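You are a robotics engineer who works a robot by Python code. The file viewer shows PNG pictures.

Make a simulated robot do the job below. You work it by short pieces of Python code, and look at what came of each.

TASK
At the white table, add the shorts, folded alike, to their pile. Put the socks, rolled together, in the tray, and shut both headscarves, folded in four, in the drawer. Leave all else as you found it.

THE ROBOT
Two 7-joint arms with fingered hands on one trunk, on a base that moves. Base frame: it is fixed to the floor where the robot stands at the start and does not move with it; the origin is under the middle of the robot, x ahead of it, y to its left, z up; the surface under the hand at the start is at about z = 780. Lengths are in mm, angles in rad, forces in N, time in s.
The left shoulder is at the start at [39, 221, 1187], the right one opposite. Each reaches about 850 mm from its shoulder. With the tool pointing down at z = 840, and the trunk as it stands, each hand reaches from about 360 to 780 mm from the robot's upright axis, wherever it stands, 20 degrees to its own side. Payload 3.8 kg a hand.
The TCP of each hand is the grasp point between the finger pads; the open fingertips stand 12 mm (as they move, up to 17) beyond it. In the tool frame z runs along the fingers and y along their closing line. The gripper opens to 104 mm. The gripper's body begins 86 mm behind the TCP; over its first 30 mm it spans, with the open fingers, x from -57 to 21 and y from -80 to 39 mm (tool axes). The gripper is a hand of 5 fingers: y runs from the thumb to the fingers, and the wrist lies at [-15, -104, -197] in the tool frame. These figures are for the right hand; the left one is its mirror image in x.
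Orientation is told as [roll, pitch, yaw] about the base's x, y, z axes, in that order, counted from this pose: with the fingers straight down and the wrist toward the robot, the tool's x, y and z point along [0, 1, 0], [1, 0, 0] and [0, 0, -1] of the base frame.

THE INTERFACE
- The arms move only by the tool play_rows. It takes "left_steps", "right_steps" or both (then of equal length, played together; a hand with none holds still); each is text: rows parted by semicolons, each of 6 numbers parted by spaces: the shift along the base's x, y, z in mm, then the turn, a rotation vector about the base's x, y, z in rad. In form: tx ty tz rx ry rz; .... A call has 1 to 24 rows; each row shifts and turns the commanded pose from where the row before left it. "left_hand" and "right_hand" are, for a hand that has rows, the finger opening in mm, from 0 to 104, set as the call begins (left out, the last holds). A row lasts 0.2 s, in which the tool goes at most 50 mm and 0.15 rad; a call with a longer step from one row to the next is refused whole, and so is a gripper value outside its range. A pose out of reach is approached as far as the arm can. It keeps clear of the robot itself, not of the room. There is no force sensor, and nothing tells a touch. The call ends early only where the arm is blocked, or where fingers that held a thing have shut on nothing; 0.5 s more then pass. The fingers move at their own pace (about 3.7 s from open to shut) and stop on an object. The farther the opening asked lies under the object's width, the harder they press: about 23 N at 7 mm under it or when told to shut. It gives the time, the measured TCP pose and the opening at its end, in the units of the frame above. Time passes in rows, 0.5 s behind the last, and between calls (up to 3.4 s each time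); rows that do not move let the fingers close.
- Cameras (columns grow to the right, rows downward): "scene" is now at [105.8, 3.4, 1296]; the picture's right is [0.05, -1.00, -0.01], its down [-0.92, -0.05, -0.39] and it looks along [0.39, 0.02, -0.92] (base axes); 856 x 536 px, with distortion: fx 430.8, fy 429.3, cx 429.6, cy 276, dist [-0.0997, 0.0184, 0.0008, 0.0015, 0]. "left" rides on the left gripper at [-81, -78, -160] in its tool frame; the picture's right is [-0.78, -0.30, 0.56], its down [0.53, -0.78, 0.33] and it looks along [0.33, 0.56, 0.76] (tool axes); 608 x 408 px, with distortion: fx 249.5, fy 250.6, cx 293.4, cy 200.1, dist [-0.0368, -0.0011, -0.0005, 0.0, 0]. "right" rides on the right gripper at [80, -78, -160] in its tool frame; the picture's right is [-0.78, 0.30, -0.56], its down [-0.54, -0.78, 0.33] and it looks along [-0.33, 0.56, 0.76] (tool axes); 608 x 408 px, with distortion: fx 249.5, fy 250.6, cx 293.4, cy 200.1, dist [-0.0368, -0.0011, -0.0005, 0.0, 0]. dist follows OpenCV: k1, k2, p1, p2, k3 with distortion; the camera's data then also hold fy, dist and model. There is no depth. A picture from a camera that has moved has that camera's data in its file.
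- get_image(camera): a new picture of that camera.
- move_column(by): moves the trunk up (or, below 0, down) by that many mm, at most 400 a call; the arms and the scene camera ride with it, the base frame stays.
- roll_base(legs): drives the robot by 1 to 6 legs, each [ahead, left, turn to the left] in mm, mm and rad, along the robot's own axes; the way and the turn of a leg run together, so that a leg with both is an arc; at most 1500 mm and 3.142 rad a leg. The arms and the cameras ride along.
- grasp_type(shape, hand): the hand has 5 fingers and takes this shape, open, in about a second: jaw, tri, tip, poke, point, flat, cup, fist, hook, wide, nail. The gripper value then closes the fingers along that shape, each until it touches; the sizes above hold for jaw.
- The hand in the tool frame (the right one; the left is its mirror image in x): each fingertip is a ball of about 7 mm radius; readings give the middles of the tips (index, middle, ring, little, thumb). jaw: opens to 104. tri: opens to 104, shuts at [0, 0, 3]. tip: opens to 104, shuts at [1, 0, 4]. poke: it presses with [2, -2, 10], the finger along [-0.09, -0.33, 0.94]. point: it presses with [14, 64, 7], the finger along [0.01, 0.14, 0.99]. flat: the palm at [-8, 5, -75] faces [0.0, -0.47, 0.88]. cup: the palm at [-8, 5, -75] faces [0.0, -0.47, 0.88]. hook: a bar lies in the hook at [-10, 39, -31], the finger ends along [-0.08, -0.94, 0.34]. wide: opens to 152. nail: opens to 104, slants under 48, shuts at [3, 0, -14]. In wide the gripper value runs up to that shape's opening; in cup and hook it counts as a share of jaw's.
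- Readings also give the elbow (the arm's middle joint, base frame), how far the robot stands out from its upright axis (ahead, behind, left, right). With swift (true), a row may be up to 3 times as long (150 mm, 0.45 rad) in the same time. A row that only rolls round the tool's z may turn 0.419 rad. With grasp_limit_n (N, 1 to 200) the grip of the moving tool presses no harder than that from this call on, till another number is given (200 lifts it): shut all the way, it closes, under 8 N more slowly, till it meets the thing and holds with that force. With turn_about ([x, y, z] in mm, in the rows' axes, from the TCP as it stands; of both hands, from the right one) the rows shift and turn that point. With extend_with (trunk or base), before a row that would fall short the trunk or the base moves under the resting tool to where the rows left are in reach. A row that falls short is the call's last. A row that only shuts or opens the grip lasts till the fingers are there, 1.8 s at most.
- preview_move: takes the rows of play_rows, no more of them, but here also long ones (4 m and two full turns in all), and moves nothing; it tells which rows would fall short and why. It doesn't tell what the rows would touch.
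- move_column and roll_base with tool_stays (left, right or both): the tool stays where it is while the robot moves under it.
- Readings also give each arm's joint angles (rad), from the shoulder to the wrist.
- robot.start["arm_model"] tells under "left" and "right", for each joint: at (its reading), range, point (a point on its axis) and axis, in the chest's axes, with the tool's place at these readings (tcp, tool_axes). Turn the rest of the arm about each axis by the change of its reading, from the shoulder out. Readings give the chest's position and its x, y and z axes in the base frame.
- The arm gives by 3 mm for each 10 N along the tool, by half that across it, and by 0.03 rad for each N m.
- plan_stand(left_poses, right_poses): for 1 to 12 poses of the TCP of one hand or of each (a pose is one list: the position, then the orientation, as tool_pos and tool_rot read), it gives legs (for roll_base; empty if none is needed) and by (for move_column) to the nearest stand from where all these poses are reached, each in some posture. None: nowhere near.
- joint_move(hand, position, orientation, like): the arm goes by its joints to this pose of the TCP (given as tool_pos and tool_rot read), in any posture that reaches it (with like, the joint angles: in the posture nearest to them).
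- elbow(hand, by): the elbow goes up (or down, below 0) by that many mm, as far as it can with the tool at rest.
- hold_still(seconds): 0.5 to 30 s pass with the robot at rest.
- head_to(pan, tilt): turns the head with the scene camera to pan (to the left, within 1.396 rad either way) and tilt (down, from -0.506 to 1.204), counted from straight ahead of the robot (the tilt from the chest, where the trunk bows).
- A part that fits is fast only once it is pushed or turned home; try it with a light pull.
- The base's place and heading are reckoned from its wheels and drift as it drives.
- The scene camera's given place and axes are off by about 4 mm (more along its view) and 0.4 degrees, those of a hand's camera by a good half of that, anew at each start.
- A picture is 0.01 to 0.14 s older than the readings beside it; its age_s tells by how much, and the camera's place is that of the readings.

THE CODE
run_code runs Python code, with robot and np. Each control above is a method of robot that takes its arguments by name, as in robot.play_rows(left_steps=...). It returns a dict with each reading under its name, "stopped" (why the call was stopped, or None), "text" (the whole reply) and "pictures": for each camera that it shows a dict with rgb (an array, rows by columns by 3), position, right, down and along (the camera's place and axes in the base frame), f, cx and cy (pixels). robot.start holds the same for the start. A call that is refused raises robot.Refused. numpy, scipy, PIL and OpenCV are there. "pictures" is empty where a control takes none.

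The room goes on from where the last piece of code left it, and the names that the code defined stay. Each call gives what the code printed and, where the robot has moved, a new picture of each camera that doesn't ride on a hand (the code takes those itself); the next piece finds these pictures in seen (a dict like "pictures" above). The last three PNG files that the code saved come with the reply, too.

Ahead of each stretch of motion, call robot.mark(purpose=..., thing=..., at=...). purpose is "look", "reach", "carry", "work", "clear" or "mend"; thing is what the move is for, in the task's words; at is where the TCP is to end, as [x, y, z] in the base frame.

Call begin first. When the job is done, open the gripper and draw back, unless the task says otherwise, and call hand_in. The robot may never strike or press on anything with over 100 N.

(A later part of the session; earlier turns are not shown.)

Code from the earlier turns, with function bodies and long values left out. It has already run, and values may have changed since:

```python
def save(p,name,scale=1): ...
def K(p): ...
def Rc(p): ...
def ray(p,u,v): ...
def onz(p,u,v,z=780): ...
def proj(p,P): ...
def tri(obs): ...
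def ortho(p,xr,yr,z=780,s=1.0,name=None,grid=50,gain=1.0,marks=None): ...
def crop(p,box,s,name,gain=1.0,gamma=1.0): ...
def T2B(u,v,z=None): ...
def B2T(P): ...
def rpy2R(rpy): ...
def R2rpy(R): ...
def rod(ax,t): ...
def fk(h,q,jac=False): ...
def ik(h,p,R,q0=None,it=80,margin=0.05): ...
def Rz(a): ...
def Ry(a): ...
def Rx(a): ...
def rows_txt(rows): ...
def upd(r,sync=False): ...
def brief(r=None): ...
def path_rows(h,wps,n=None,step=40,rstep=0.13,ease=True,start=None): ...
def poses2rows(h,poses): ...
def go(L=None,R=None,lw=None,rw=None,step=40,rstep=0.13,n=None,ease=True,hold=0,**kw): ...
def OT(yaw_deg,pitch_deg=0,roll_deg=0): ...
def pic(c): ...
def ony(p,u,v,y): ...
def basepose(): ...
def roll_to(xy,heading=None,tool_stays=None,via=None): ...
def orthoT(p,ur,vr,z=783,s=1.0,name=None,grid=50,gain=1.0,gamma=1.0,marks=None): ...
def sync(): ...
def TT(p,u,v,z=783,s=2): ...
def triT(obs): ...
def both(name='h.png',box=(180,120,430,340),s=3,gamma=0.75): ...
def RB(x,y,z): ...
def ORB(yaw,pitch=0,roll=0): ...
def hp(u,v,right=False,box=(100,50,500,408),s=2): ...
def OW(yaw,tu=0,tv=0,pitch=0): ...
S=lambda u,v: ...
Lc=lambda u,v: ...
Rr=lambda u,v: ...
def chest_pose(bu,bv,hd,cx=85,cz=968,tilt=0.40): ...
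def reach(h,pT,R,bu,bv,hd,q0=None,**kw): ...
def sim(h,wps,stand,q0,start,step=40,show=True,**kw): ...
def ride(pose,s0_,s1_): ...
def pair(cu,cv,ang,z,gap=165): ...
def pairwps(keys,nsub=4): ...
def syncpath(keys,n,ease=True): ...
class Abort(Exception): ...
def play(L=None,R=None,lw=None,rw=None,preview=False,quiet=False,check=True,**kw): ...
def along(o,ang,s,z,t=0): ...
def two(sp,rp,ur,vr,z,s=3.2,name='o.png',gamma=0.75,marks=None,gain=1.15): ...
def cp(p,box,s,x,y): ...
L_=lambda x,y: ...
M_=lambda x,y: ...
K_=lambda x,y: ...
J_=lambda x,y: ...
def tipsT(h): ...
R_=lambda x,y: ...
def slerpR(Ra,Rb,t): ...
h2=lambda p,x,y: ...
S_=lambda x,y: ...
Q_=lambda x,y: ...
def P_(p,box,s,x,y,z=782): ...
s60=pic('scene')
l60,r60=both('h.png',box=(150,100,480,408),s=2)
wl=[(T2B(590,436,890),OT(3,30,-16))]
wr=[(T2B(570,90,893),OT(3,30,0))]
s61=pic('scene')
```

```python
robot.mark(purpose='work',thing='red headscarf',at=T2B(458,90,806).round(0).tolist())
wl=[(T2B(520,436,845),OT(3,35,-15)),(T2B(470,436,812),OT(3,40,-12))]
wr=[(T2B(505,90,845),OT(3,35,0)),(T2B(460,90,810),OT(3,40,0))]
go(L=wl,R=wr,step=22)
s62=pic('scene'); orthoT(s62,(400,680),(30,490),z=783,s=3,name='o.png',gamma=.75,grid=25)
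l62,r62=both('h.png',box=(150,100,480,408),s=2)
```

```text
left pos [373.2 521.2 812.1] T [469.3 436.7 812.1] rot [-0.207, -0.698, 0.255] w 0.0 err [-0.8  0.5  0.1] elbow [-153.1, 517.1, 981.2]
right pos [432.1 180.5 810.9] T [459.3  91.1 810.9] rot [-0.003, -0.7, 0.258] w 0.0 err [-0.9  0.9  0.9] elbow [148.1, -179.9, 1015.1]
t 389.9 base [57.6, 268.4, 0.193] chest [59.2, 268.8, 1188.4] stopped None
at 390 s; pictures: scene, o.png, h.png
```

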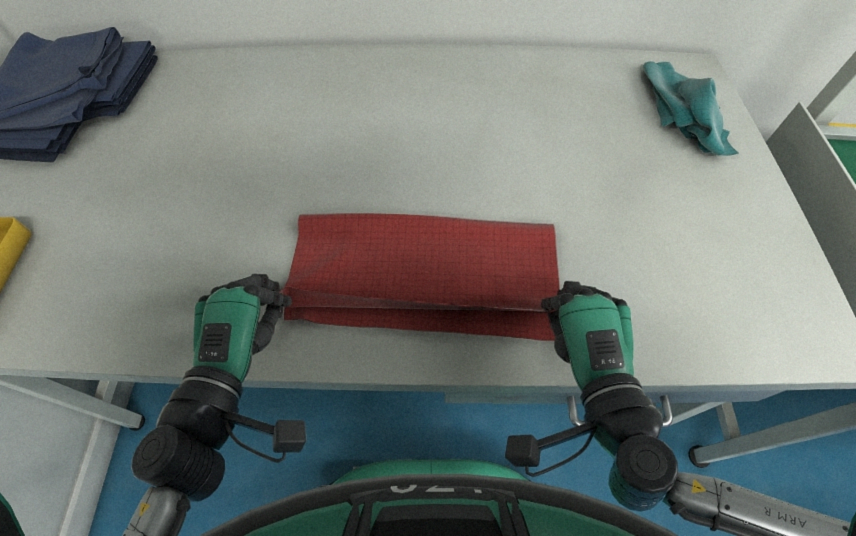

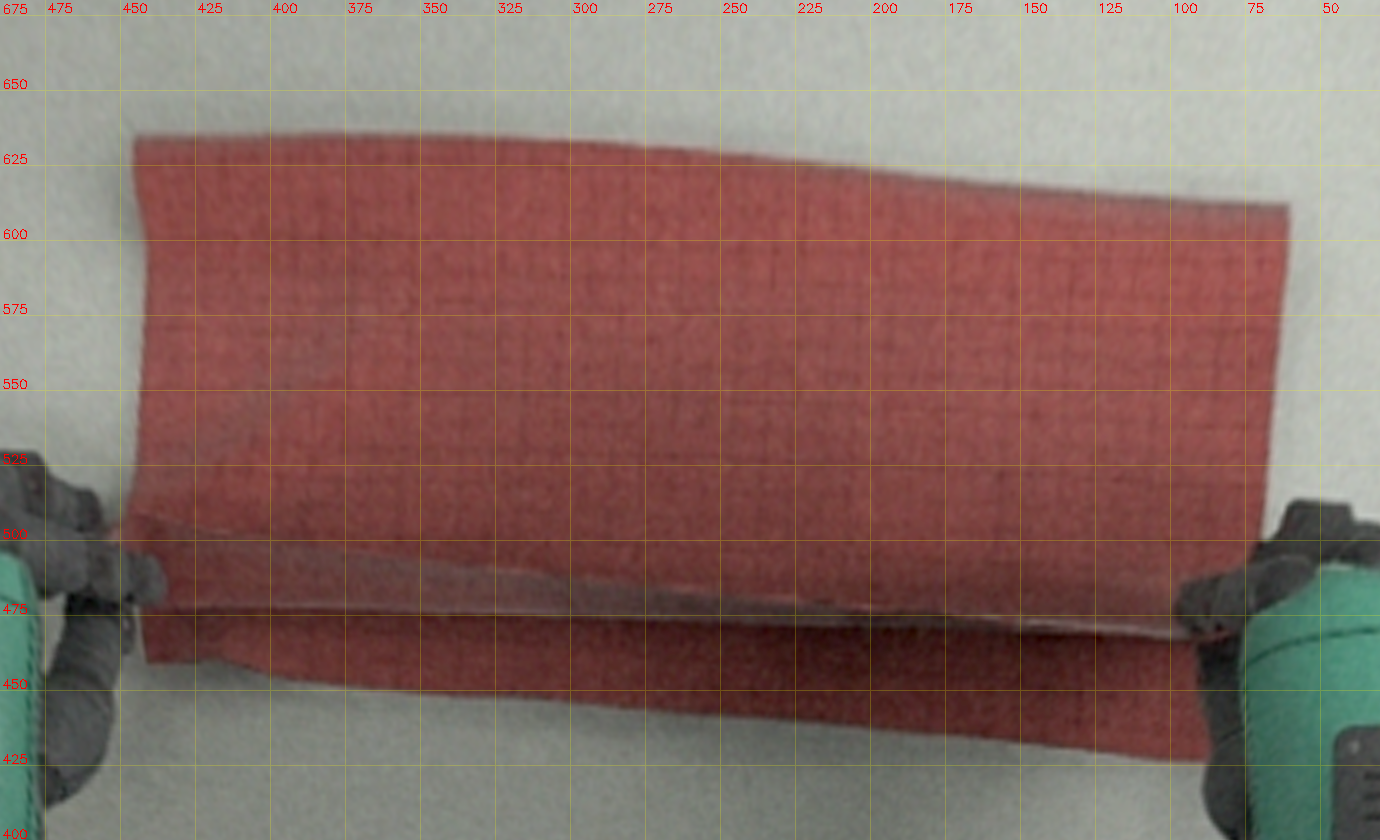

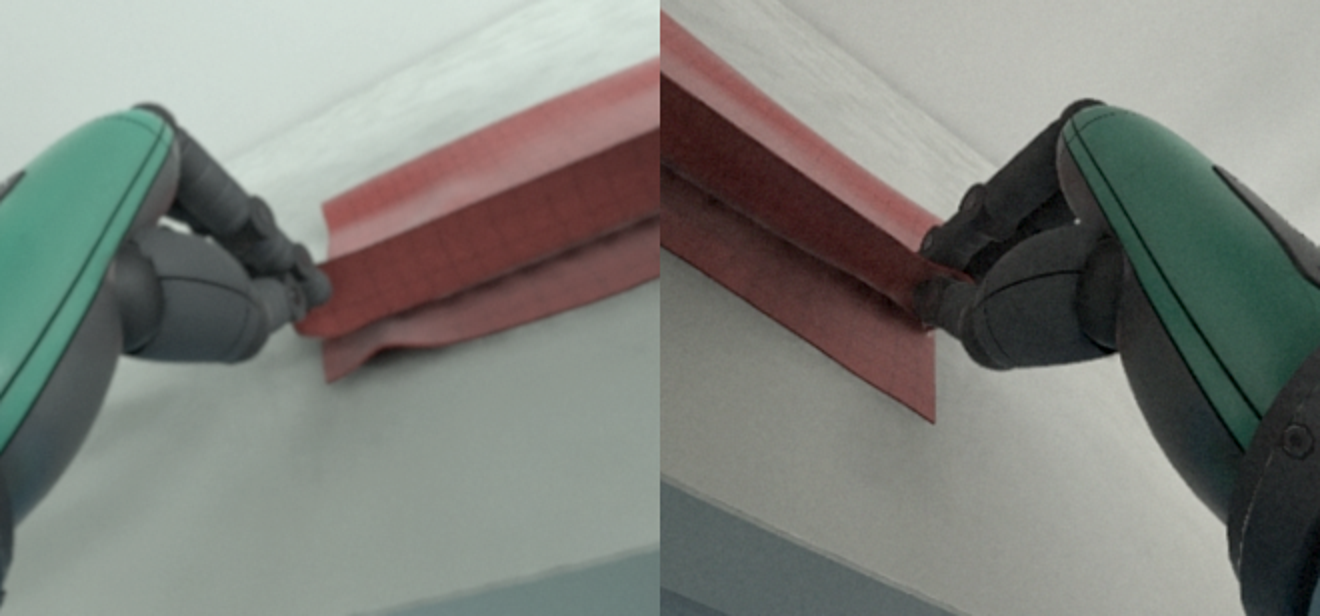

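```python
wl=[(T2B(452,437,797),OT(3,48,-8))]
wr=[(T2B(449,91,797),OT(3,48,0))]
go(L=wl,R=wr,step=10)
s63=pic('scene'); orthoT(s63,(400,680),(30,490),z=783,s=3,name='o.png',gamma=.75,grid=25)
l63,r63=both('h.png',box=(180,130,450,360),s=3)
```

```text
left pos [355.2 518.4 797.5] T [451.1 437.5 797.5] rot [-0.143, -0.836, 0.258] w 0.0 err [-1.   0.3  0.5] elbow [-141.0, 600.9, 996.1]
right pos [420.5 179.5 798.6] T [447.8  92.4 798.6] rot [0.0, -0.839, 0.255] w 0.0 err [-1.5  1.1  1.6] elbow [136.1, -171.9, 1002.9]
t 391.6 base [57.6, 268.3, 0.193] chest [59.0, 268.9, 1188.4] stopped None
at 392 s; pictures: scene, o.png, h.png
```

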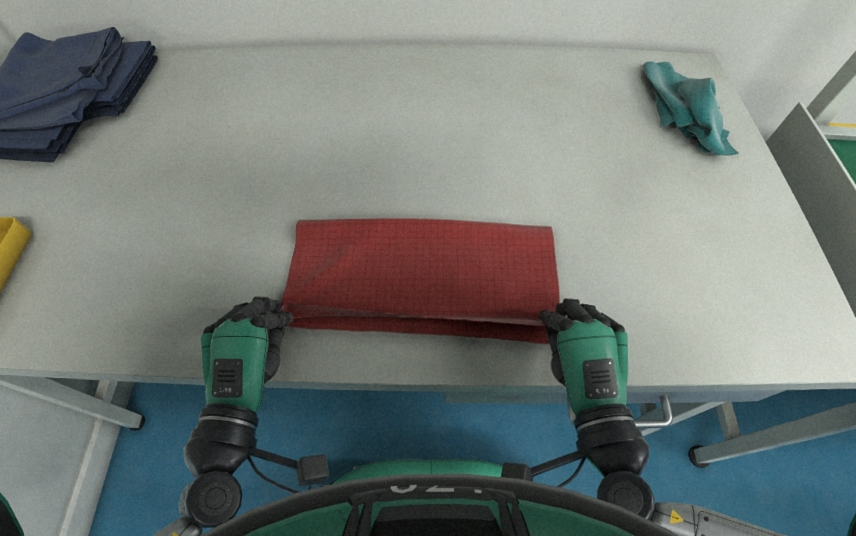

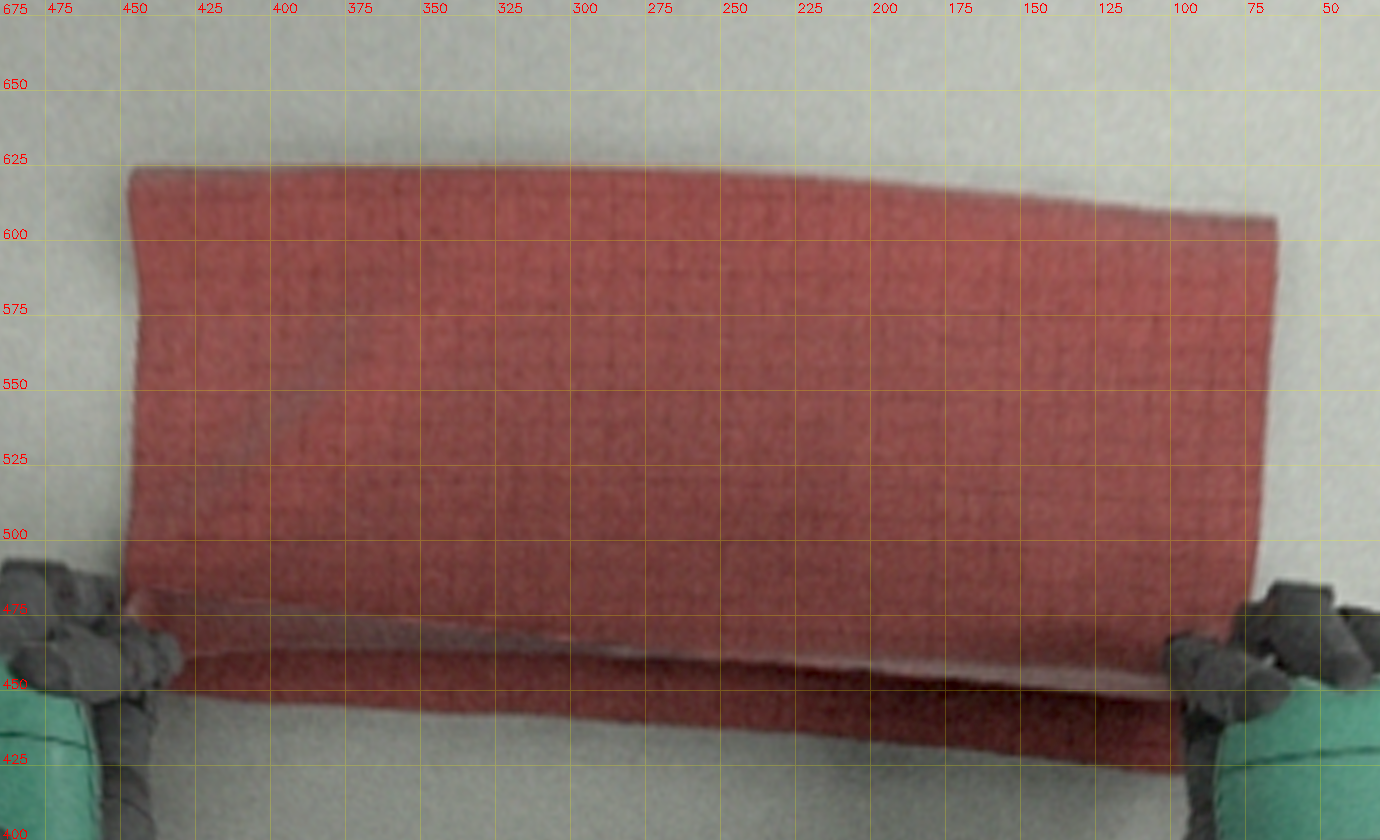

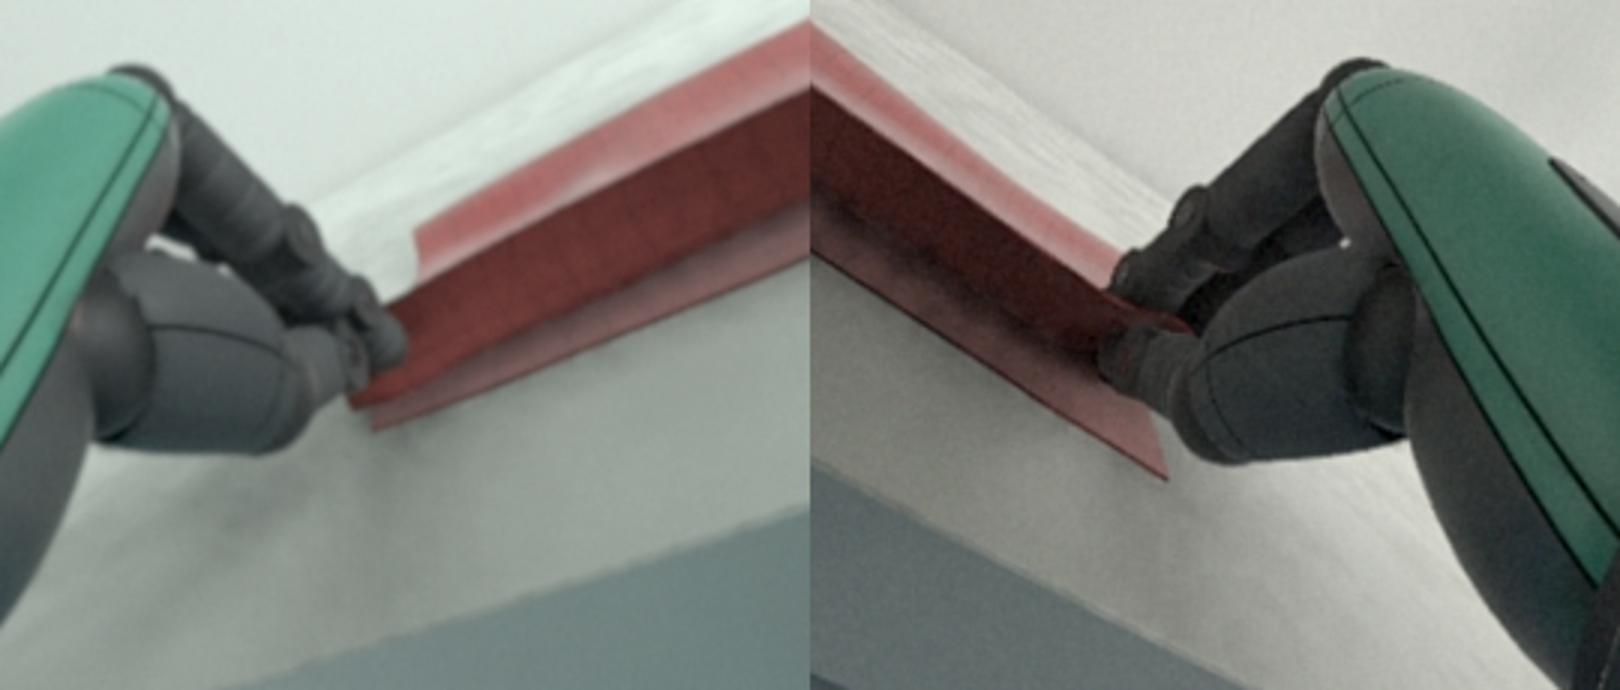

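```python
robot.mark(purpose='clear',thing='red headscarf',at=T2B(412,88,830).round(0).tolist())
go(L=[(T2B(450,438,803),OT(3,44,-8))],R=[(T2B(448,91,804),OT(3,44,0))],lw=20,rw=20,n=2,hold=2,quiet=True)
go(L=[(T2B(425,442,804),OT(3,38,-6)),(T2B(418,446,835),OT(0,28,0))],R=[(T2B(415,88,805),OT(3,38,0)),(T2B(412,84,835),OT(5,28,0))],step=14)
s64=pic('scene'); orthoT(s64,(380,680),(30,490),z=783,s=3,name='o.png',gamma=.75,grid=25)
l64,r64=both('h.png',box=(150,100,480,408),s=2)
```

```text
Traceback (most recent call last):
  File "code136", line 4, in <module>
    go(L=[(T2B(425,442,804),OT(3,38,-6)),(T2B(418,446,835),OT(0,28,0))],R=[(T2B(415,88,805),OT(3,38,0)),(T2B(412,84,835),OT(5,28,0))],step=14)
    ~~^^^^^^^^^^^^^^^^^^^^^^^^^^^^^^^^^^^^^^^^^^^^^^^^^^^^^^^^^^^^^^^^^^^^^^^^^^^^^^^^^^^^^^^^^^^^^^^^^^^^^^^^^^^^^^^^^^^^^^^^^^^^^^^^^^^^^^^^
  File "code8", line 72, in go
    return play(PL,PR,lw,rw,**kw)
  File "code55", line 13, in play
    if 'every row is in reach' not in pv['text']: raise Abort(msg)
                                                  ^^^^^^^^^^^^^^^^
Abort: left hand would fall short: row 6 (row 6: joint 4 at its end (1 is at the shoulder); short by 8.0 mm and 0.035 rad; the last pose is in reach with the trunk moved by 50.0 mm; with extend_with the robot looks for a place from which the rows are in reach)
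right hand would fall short: row 6 (row 6: joint 4 at its end (1 is at the shoulder); short by 7.0 mm and 0.035 rad; the last pose is in reach with the trunk moved by 50.0 mm; with extend_with the robot looks for a place from which the rows are in reach)
at 393 s; pictures: scene
```

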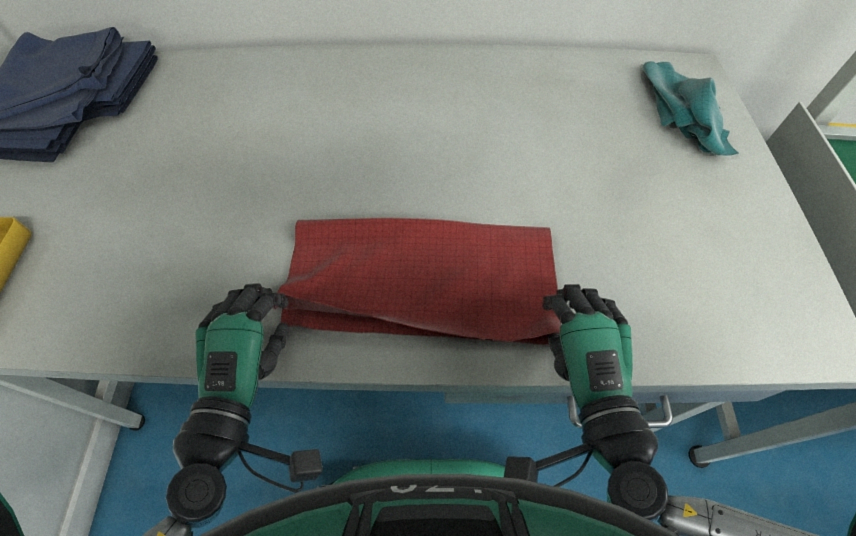

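```python
brief()
s64=pic('scene'); crop(s64,(230,260,370,360),10,'c0.png',gamma=0.7)
l64,r64=both('h.png',box=(200,150,430,360),s=3)
print(tipsT('left'),tipsT('right'))
```

```text
left pos [353.  519.3 803.5] T [449.1 438.8 803.5] rot [-0.14, -0.766, 0.253] w 20.6 err [-1.   0.6  0.5] elbow [-153.0, 584.9, 1000.0]
right pos [420.3 178.6 804.8] T [447.4  91.5 804.8] rot [0.005, -0.77, 0.252] w 21.0 err [-0.7  0.4  0.8] elbow [139.1, -178.0, 1011.9]
t 393.1 base [57.6, 268.4, 0.193] chest [59.1, 268.7, 1188.4] stopped None
[[463.9 433.  813.3]
 [464.7 450.  811. ]
 [463.2 467.4 813.4]
 [455.8 482.8 821.6]
 [438.3 438.7 789.2]] [[461.9  98.4 813.8]
 [463.3  81.5 814.6]
 [461.7  63.3 816.2]
 [455.4  50.1 827.5]
 [436.2  90.6 789.6]]
at 393 s; pictures: c0.png, h.png
```

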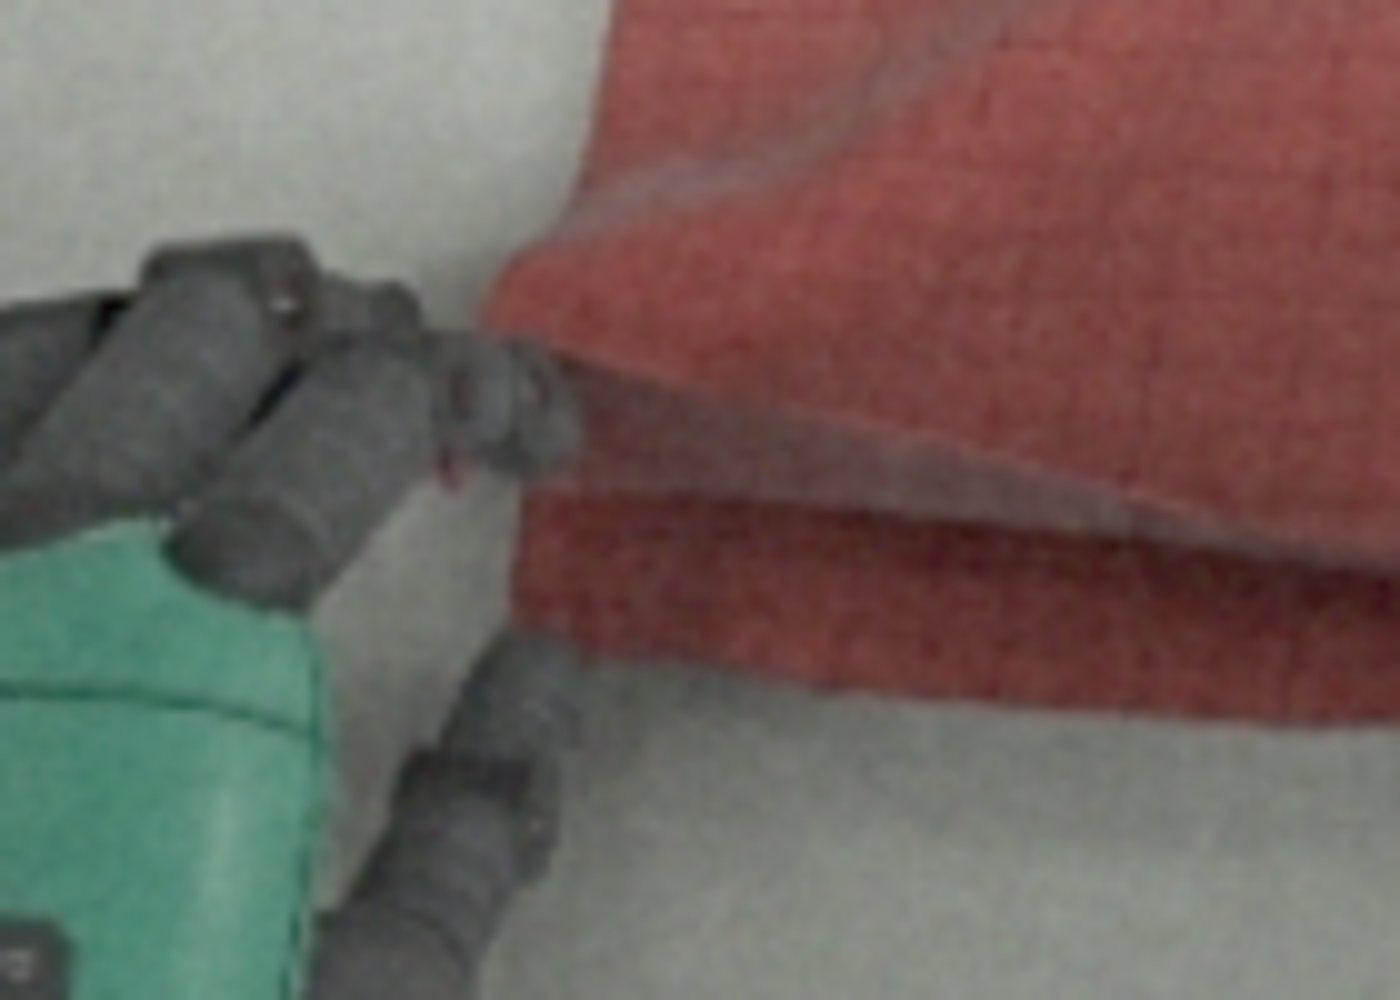

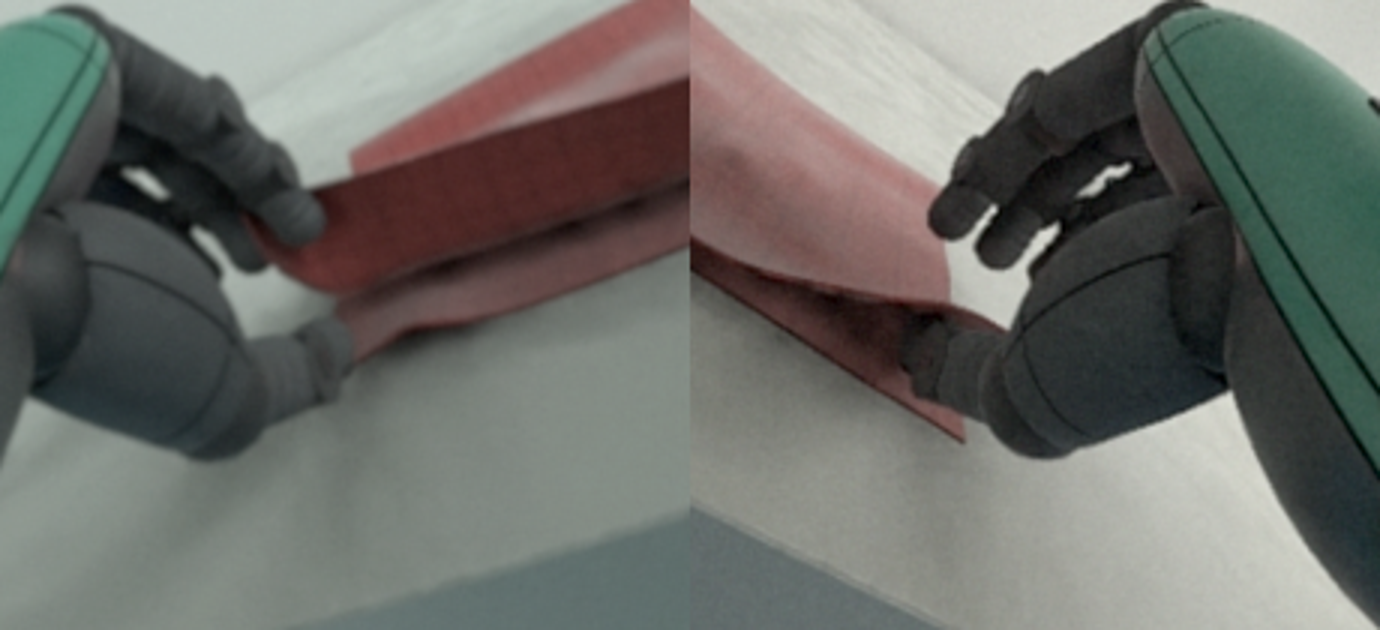

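```python
go(L=[(T2B(428,444,803),OT(3,34,-4)),(T2B(420,462,815),OT(0,26,0)),(T2B(425,475,845),OT(0,18,0))],R=[(T2B(434,70,807),OT(3,38,0)),(T2B(430,48,812),OT(5,30,0)),(T2B(436,40,845),OT(10,18,0))],step=14)
s64=pic('scene'); orthoT(s64,(380,680),(30,490),z=783,s=3,name='o.png',gamma=.75,grid=25)
l64,r64=both('h.png',box=(150,100,480,408),s=2)
```

```text
Traceback (most recent call last):
  File "code138", line 2, in <module>
    go(L=[(T2B(428,444,803),OT(3,34,-4)),(T2B(420,462,815),OT(0,26,0)),(T2B(425,475,845),OT(0,18,0))],R=[(T2B(434,70,807),OT(3,38,0)),(T2B(430,48,812),OT(5,30,0)),(T2B(436,40,845),OT(10,18,0))],step=14)
    ~~^^^^^^^^^^^^^^^^^^^^^^^^^^^^^^^^^^^^^^^^^^^^^^^^^^^^^^^^^^^^^^^^^^^^^^^^^^^^^^^^^^^^^^^^^^^^^^^^^^^^^^^^^^^^^^^^^^^^^^^^^^^^^^^^^^^^^^^^^^^^^^^^^^^^^^^^^^^^^^^^^^^^^^^^^^^^^^^^^^^^^^^^^^^^^^^^^^^^
  File "code8", line 72, in go
    return play(PL,PR,lw,rw,**kw)
  File "code55", line 13, in play
    if 'every row is in reach' not in pv['text']: raise Abort(msg)
                                                  ^^^^^^^^^^^^^^^^
Abort: left hand would fall short: row 5, 6, 7 (row 5: joint 4 at its end (1 is at the shoulder); short by 12.0 mm and 0.052 rad; the last pose is in reach with the trunk moved by 50.0 mm; with extend_with the robot looks for a place from which the rows are in reach)
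right hand would fall short: row 6, 7 (row 6: joint 4 at its end (1 is at the shoulder); short by 14.0 mm and 0.087 rad; the last pose is in reach with the trunk moved by 50.0 mm; with extend_with the robot looks for a place from which the rows are in reach)
at 393 s; pictures: scene
```

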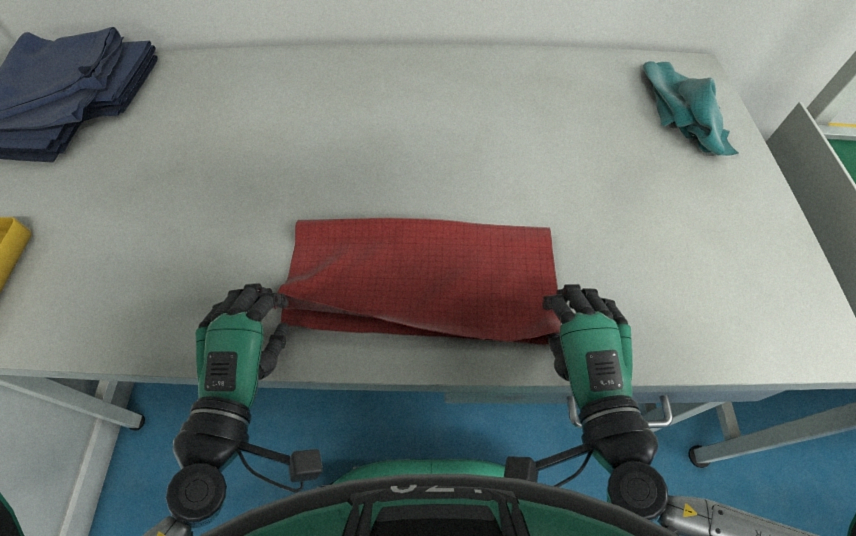

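```python
go(L=[(T2B(428,444,803),OT(3,44,-4)),(T2B(410,456,808),OT(0,46,0))],R=[(T2B(436,70,807),OT(3,45,0)),(T2B(425,48,811),OT(5,45,0))],step=12)
s64=pic('scene'); orthoT(s64,(380,680),(30,490),z=783,s=3,name='o.png',gamma=.75,grid=25)
l64,r64=both('h.png',box=(150,100,480,408),s=2)
```

```text
left pos [310. 529. 809.] T [408.9 456.9 809. ] rot [0.005, -0.805, 0.199] w 21.0 err [-1.2  0.6  1. ] elbow [-173.0, 597.0, 1033.0]
right pos [406.4 132.1 811.5] T [424.5  48.7 811.5] rot [-0.004, -0.782, 0.291] w 21.0 err [-0.6  0.6  0.5] elbow [153.9, -208.9, 1065.0]
t 394.7 base [57.6, 268.4, 0.193] chest [59.2, 268.6, 1188.4] stopped None
at 395 s; pictures: scene, o.png, h.png
```

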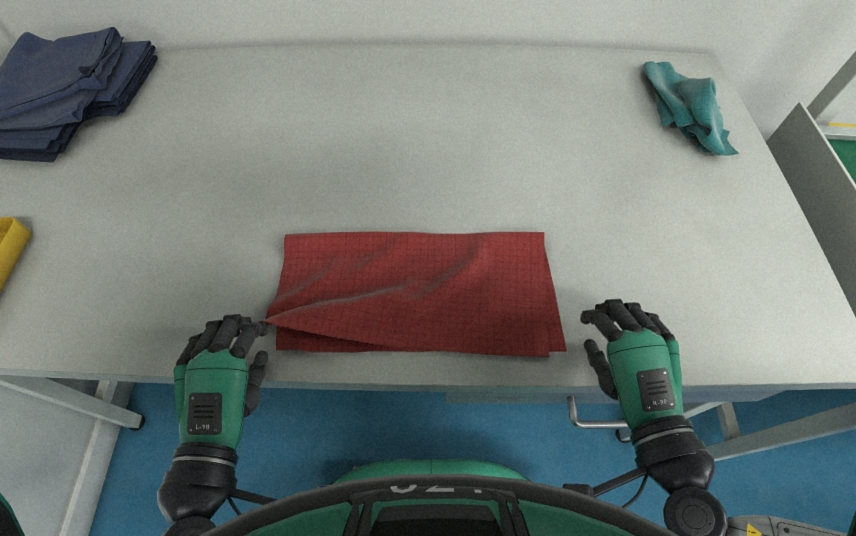

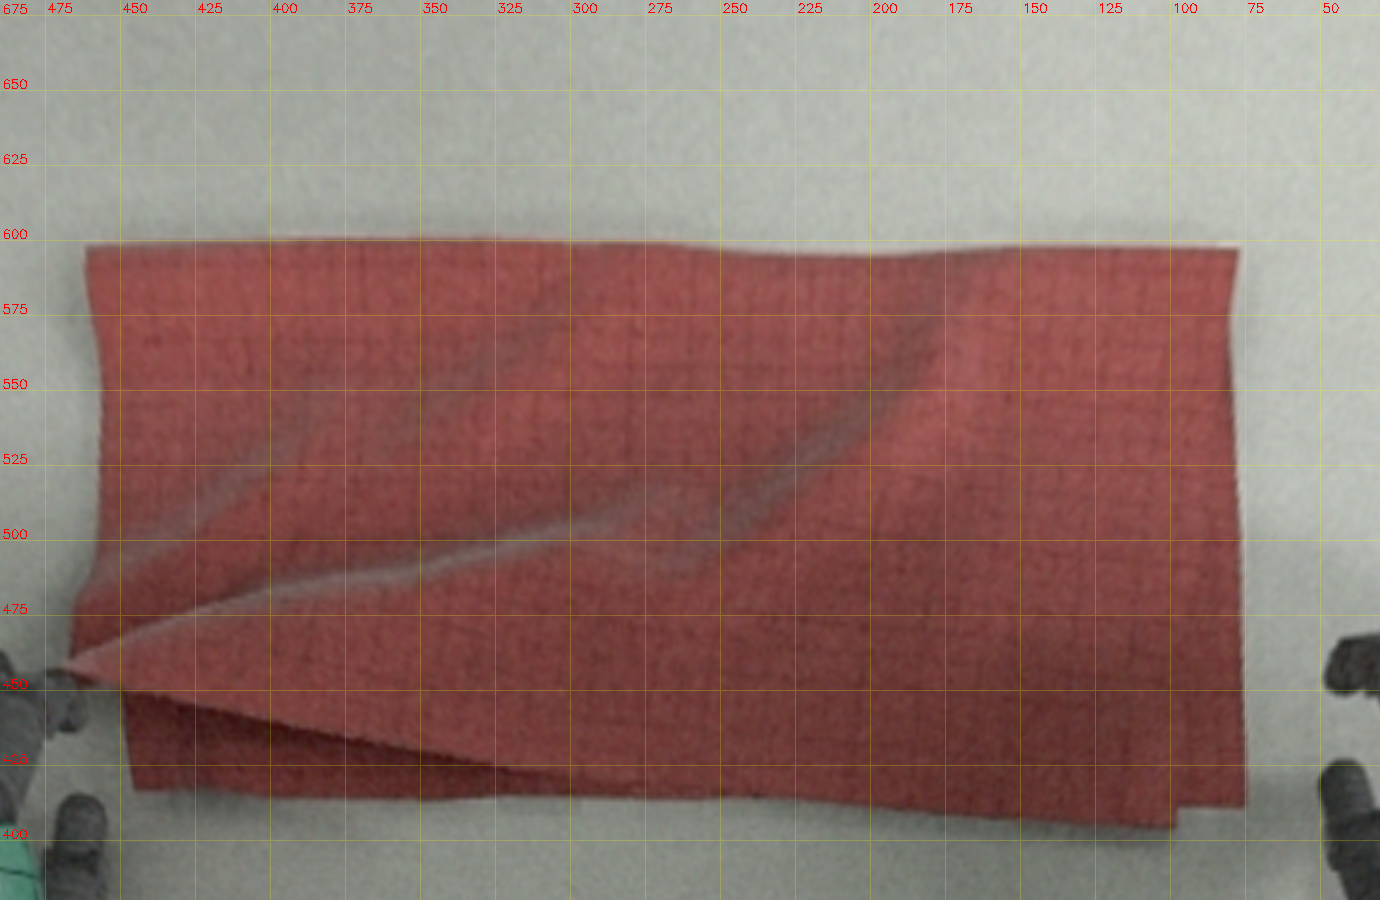

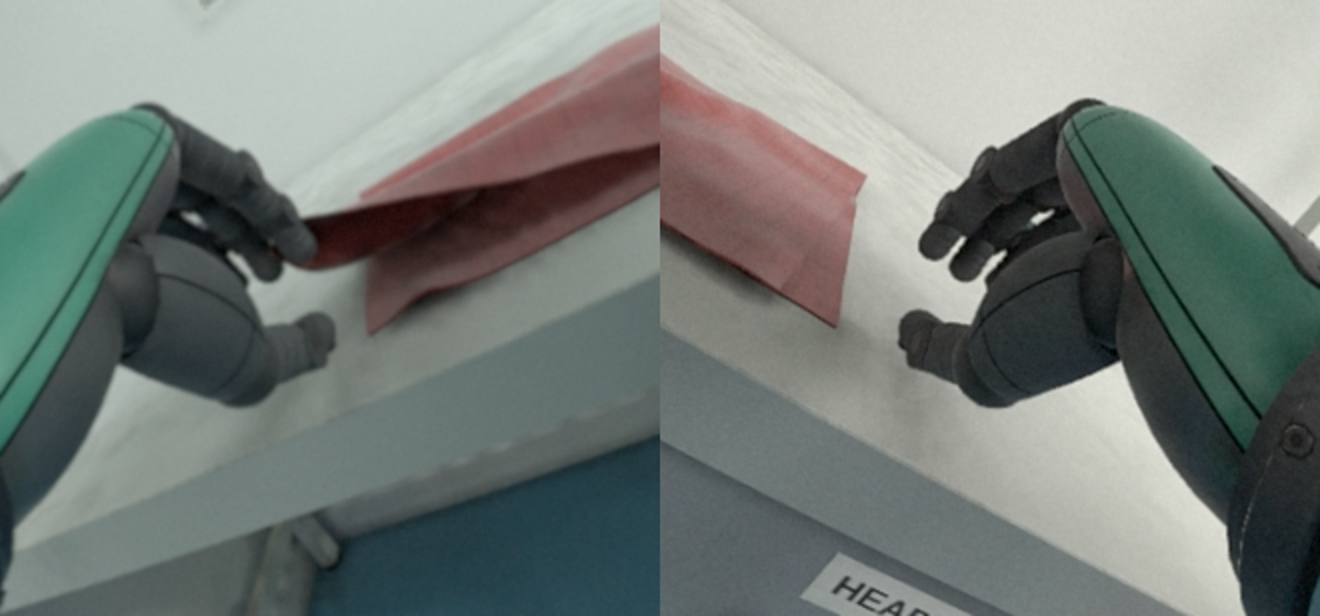

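```python
print('BL',P_(l64,(150,100),2,368,335,781),'BR',P_(r64,(150,100),2,835-660,328,783))
print(tipsT('left'),tipsT('right'))
crop(l64,(250,190,400,300),8,'c0.png',gamma=0.7); crop(r64,(150,160,300,290),8,'c1.png',gamma=0.7)
```

```text
BL [405.6 441.7] BR [414.2  75.6]
[[423.6 450.8 818.7]
 [423.6 468.  818.2]
 [421.2 484.9 822.4]
 [412.7 499.  831.7]
 [398.6 457.7 794.4]] [[438.7  56.1 820.6]
 [439.8  38.4 820.5]
 [439.6  21.1 823.2]
 [433.6   7.7 834.6]
 [413.5  47.3 796.1]]
at 395 s; pictures: c0.png, c1.png
```

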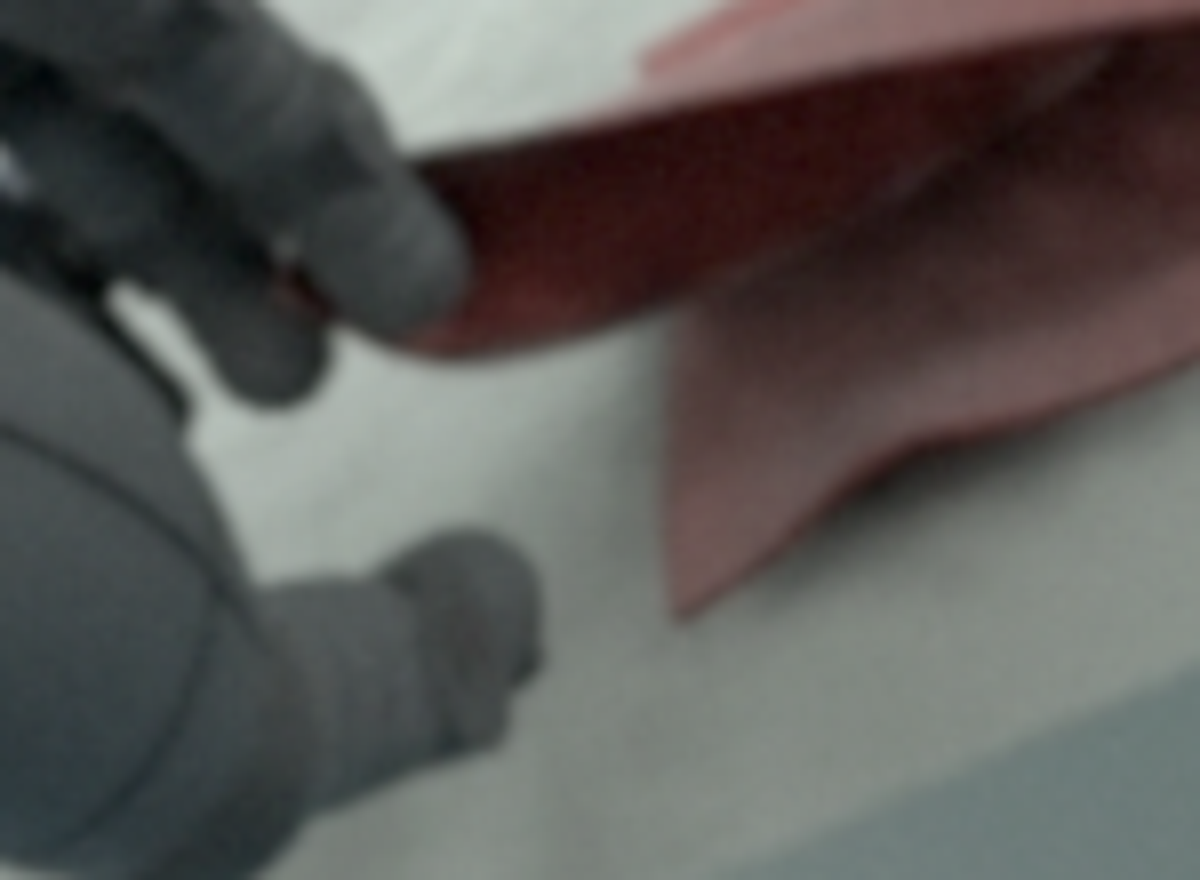

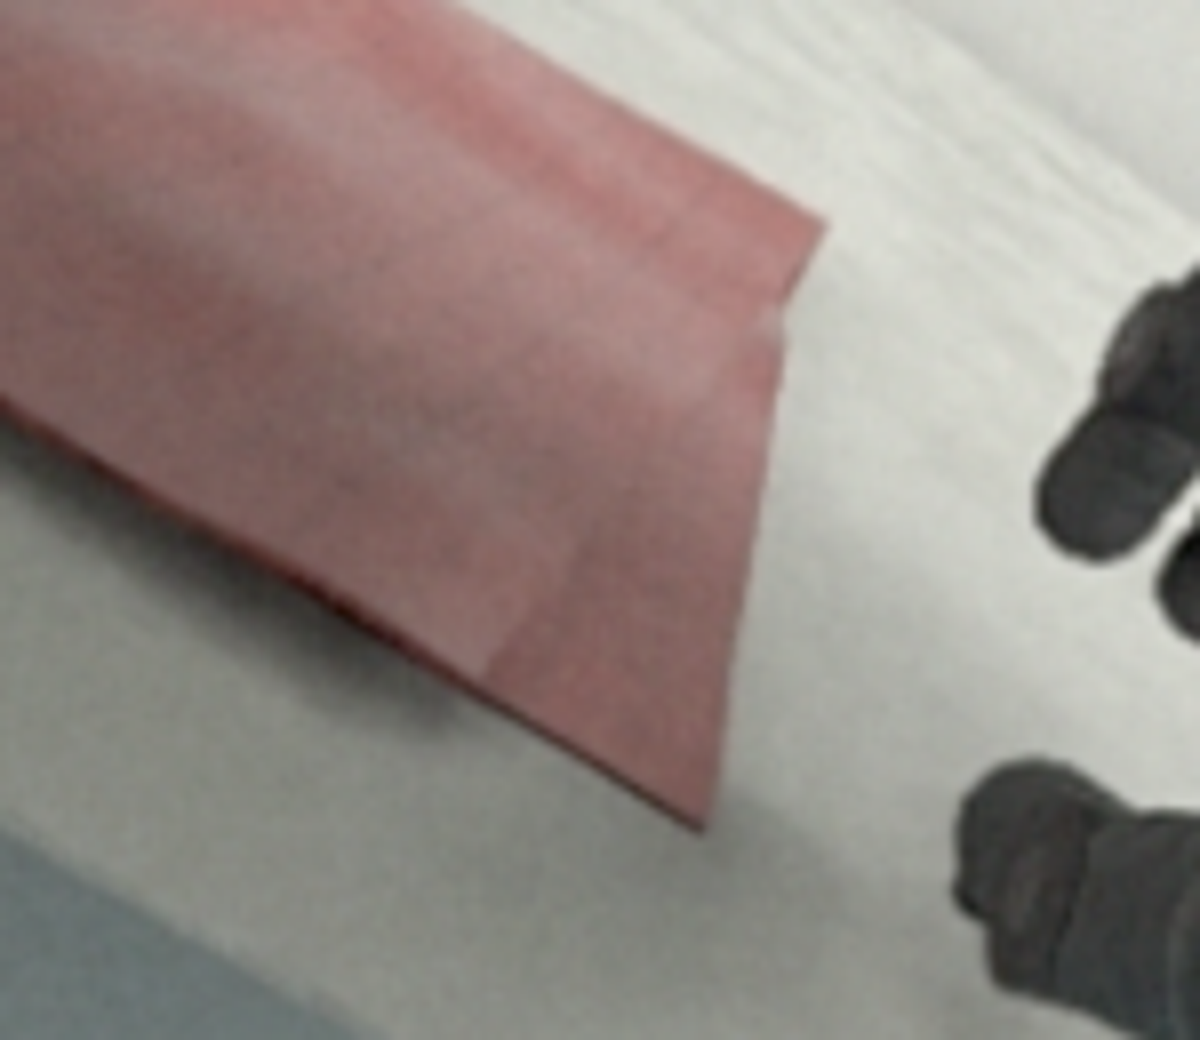

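```python
robot.mark(purpose='mend',thing='red headscarf',at=T2B(436,120,803).round(0).tolist())
go(L=[(T2B(428,440,812),OT(0,44,0)),(T2B(433,434,806),OT(0,44,0)),(T2B(433,434,797.5),OT(0,44,0))],R=[(T2B(433,85,820),OT(5,44,0)),(T2B(436,120,818),OT(5,44,0)),(T2B(436,120,803),OT(5,44,0))],step=16)
print(tipsT('left'),tipsT('right'))
l65,r65=both('h.png',box=(200,150,430,360),s=3)
```

```text
left pos [337.4 512.6 798. ] T [432.5 435.4 798. ] rot [0.007, -0.768, 0.19] w 21.0 err [-0.7  1.2  0.5] elbow [-163.1, 565.0, 1004.0]
right pos [401.9 204.6 804.1] T [434.5 120.7 804.1] rot [-0.007, -0.766, 0.292] w 21.3 err [-1.6  0.4  1.1] elbow [128.0, -164.9, 997.0]
t 396.7 base [57.6, 268.4, 0.193] chest [58.6, 268.7, 1189.5] stopped None
[[447.5 429.1 807.2]
 [447.6 446.3 806.6]
 [445.5 463.2 810.9]
 [437.5 477.4 820.6]
 [423.  435.5 783.8]] [[448.8 128.1 813. ]
 [450.  110.3 812.9]
 [449.7  93.1 815.7]
 [443.9  79.8 827.2]
 [423.6 119.7 791.3]]
at 397 s; pictures: scene, h.png
```

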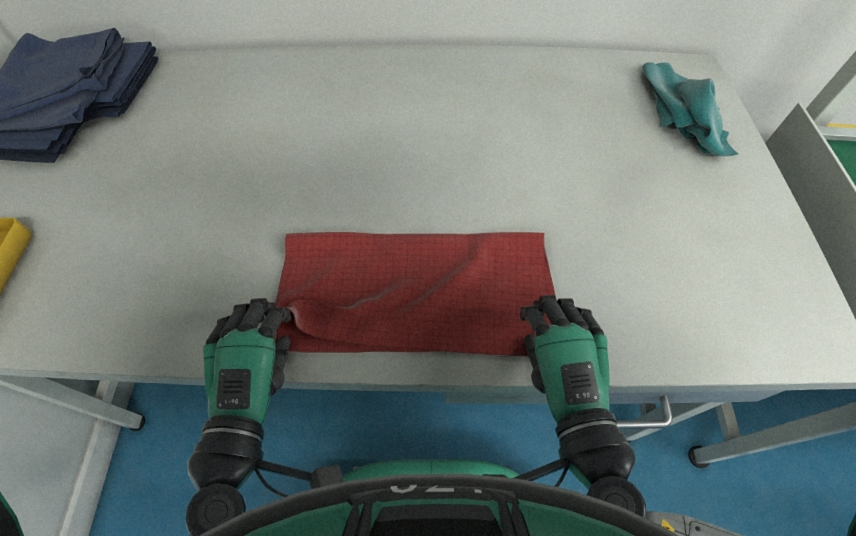

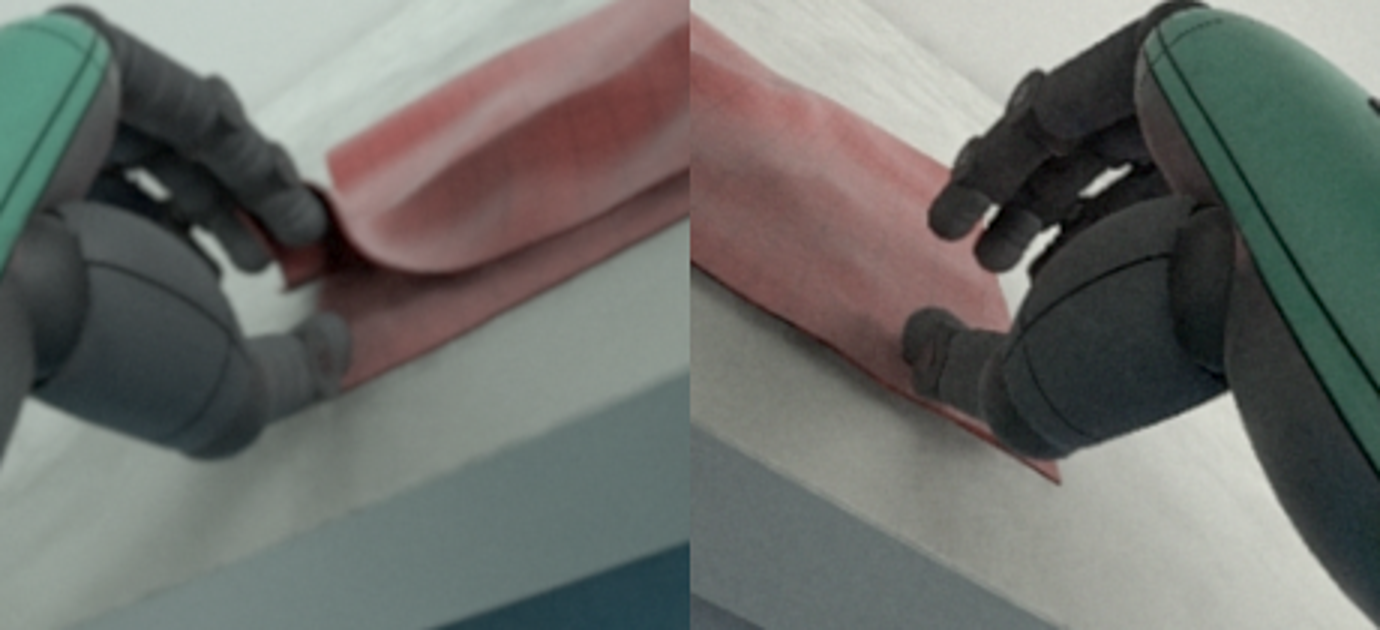

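```python
go(L=[(T2B(433,434,793.5),OT(0,44,0))],R=[(T2B(436,120,802.5),OT(5,44,0))],n=1)
print(tipsT('left')[4],tipsT('right')[4])
```

```text
left pos [336.7 512.5 796. ] T [431.8 435.4 796. ] rot [0.007, -0.77, 0.192] w 21.3 err [-1.4  1.1  2.5] elbow [-161.9, 565.9, 1002.9]
right pos [402.1 204.6 804.2] T [434.7 120.6 804.2] rot [-0.007, -0.766, 0.29] w 20.3 err [-1.4  0.4  1.7] elbow [128.0, -164.9, 997.0]
t 397.5 base [57.6, 268.4, 0.193] chest [58.3, 268.7, 1189.6] stopped None
[423.1 435.4 783.3] [425.5 120.2 791.3]
at 397 s; pictures: scene
```

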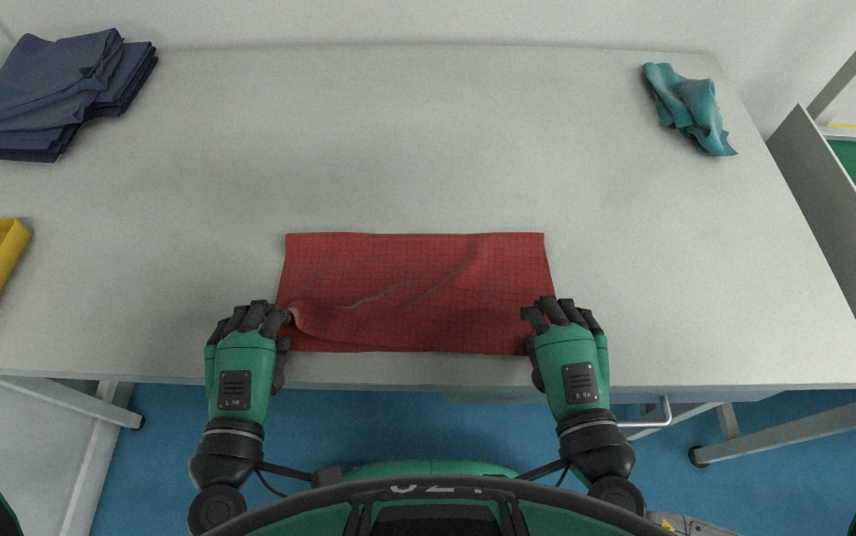

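```python
go(R=[(T2B(440,97,803.3),OT(5,44,0))],n=4)
s66=pic('scene'); orthoT(s66,(380,680),(30,490),z=783,s=3,name='o.png',gamma=.75,grid=25)
l66,r66=both('h.png',box=(200,150,430,360),s=3)
```

```text
left pos [337.1 512.4 795.9] T [432.2 435.2 795.9] rot [0.005, -0.77, 0.192] w 19.9 err [-1.   1.   2.4] elbow [-161.9, 565.9, 1002.9]
right pos [410.3 184.1 805.5] T [438.7  98.9 805.5] rot [0.002, -0.77, 0.288] w 21.7 err [-1.7  1.6  2.2] elbow [134.9, -178.8, 1013.9]
t 398.8 base [57.6, 268.4, 0.193] chest [58.4, 268.8, 1189.5] stopped None
at 399 s; pictures: scene, o.png, h.png
```

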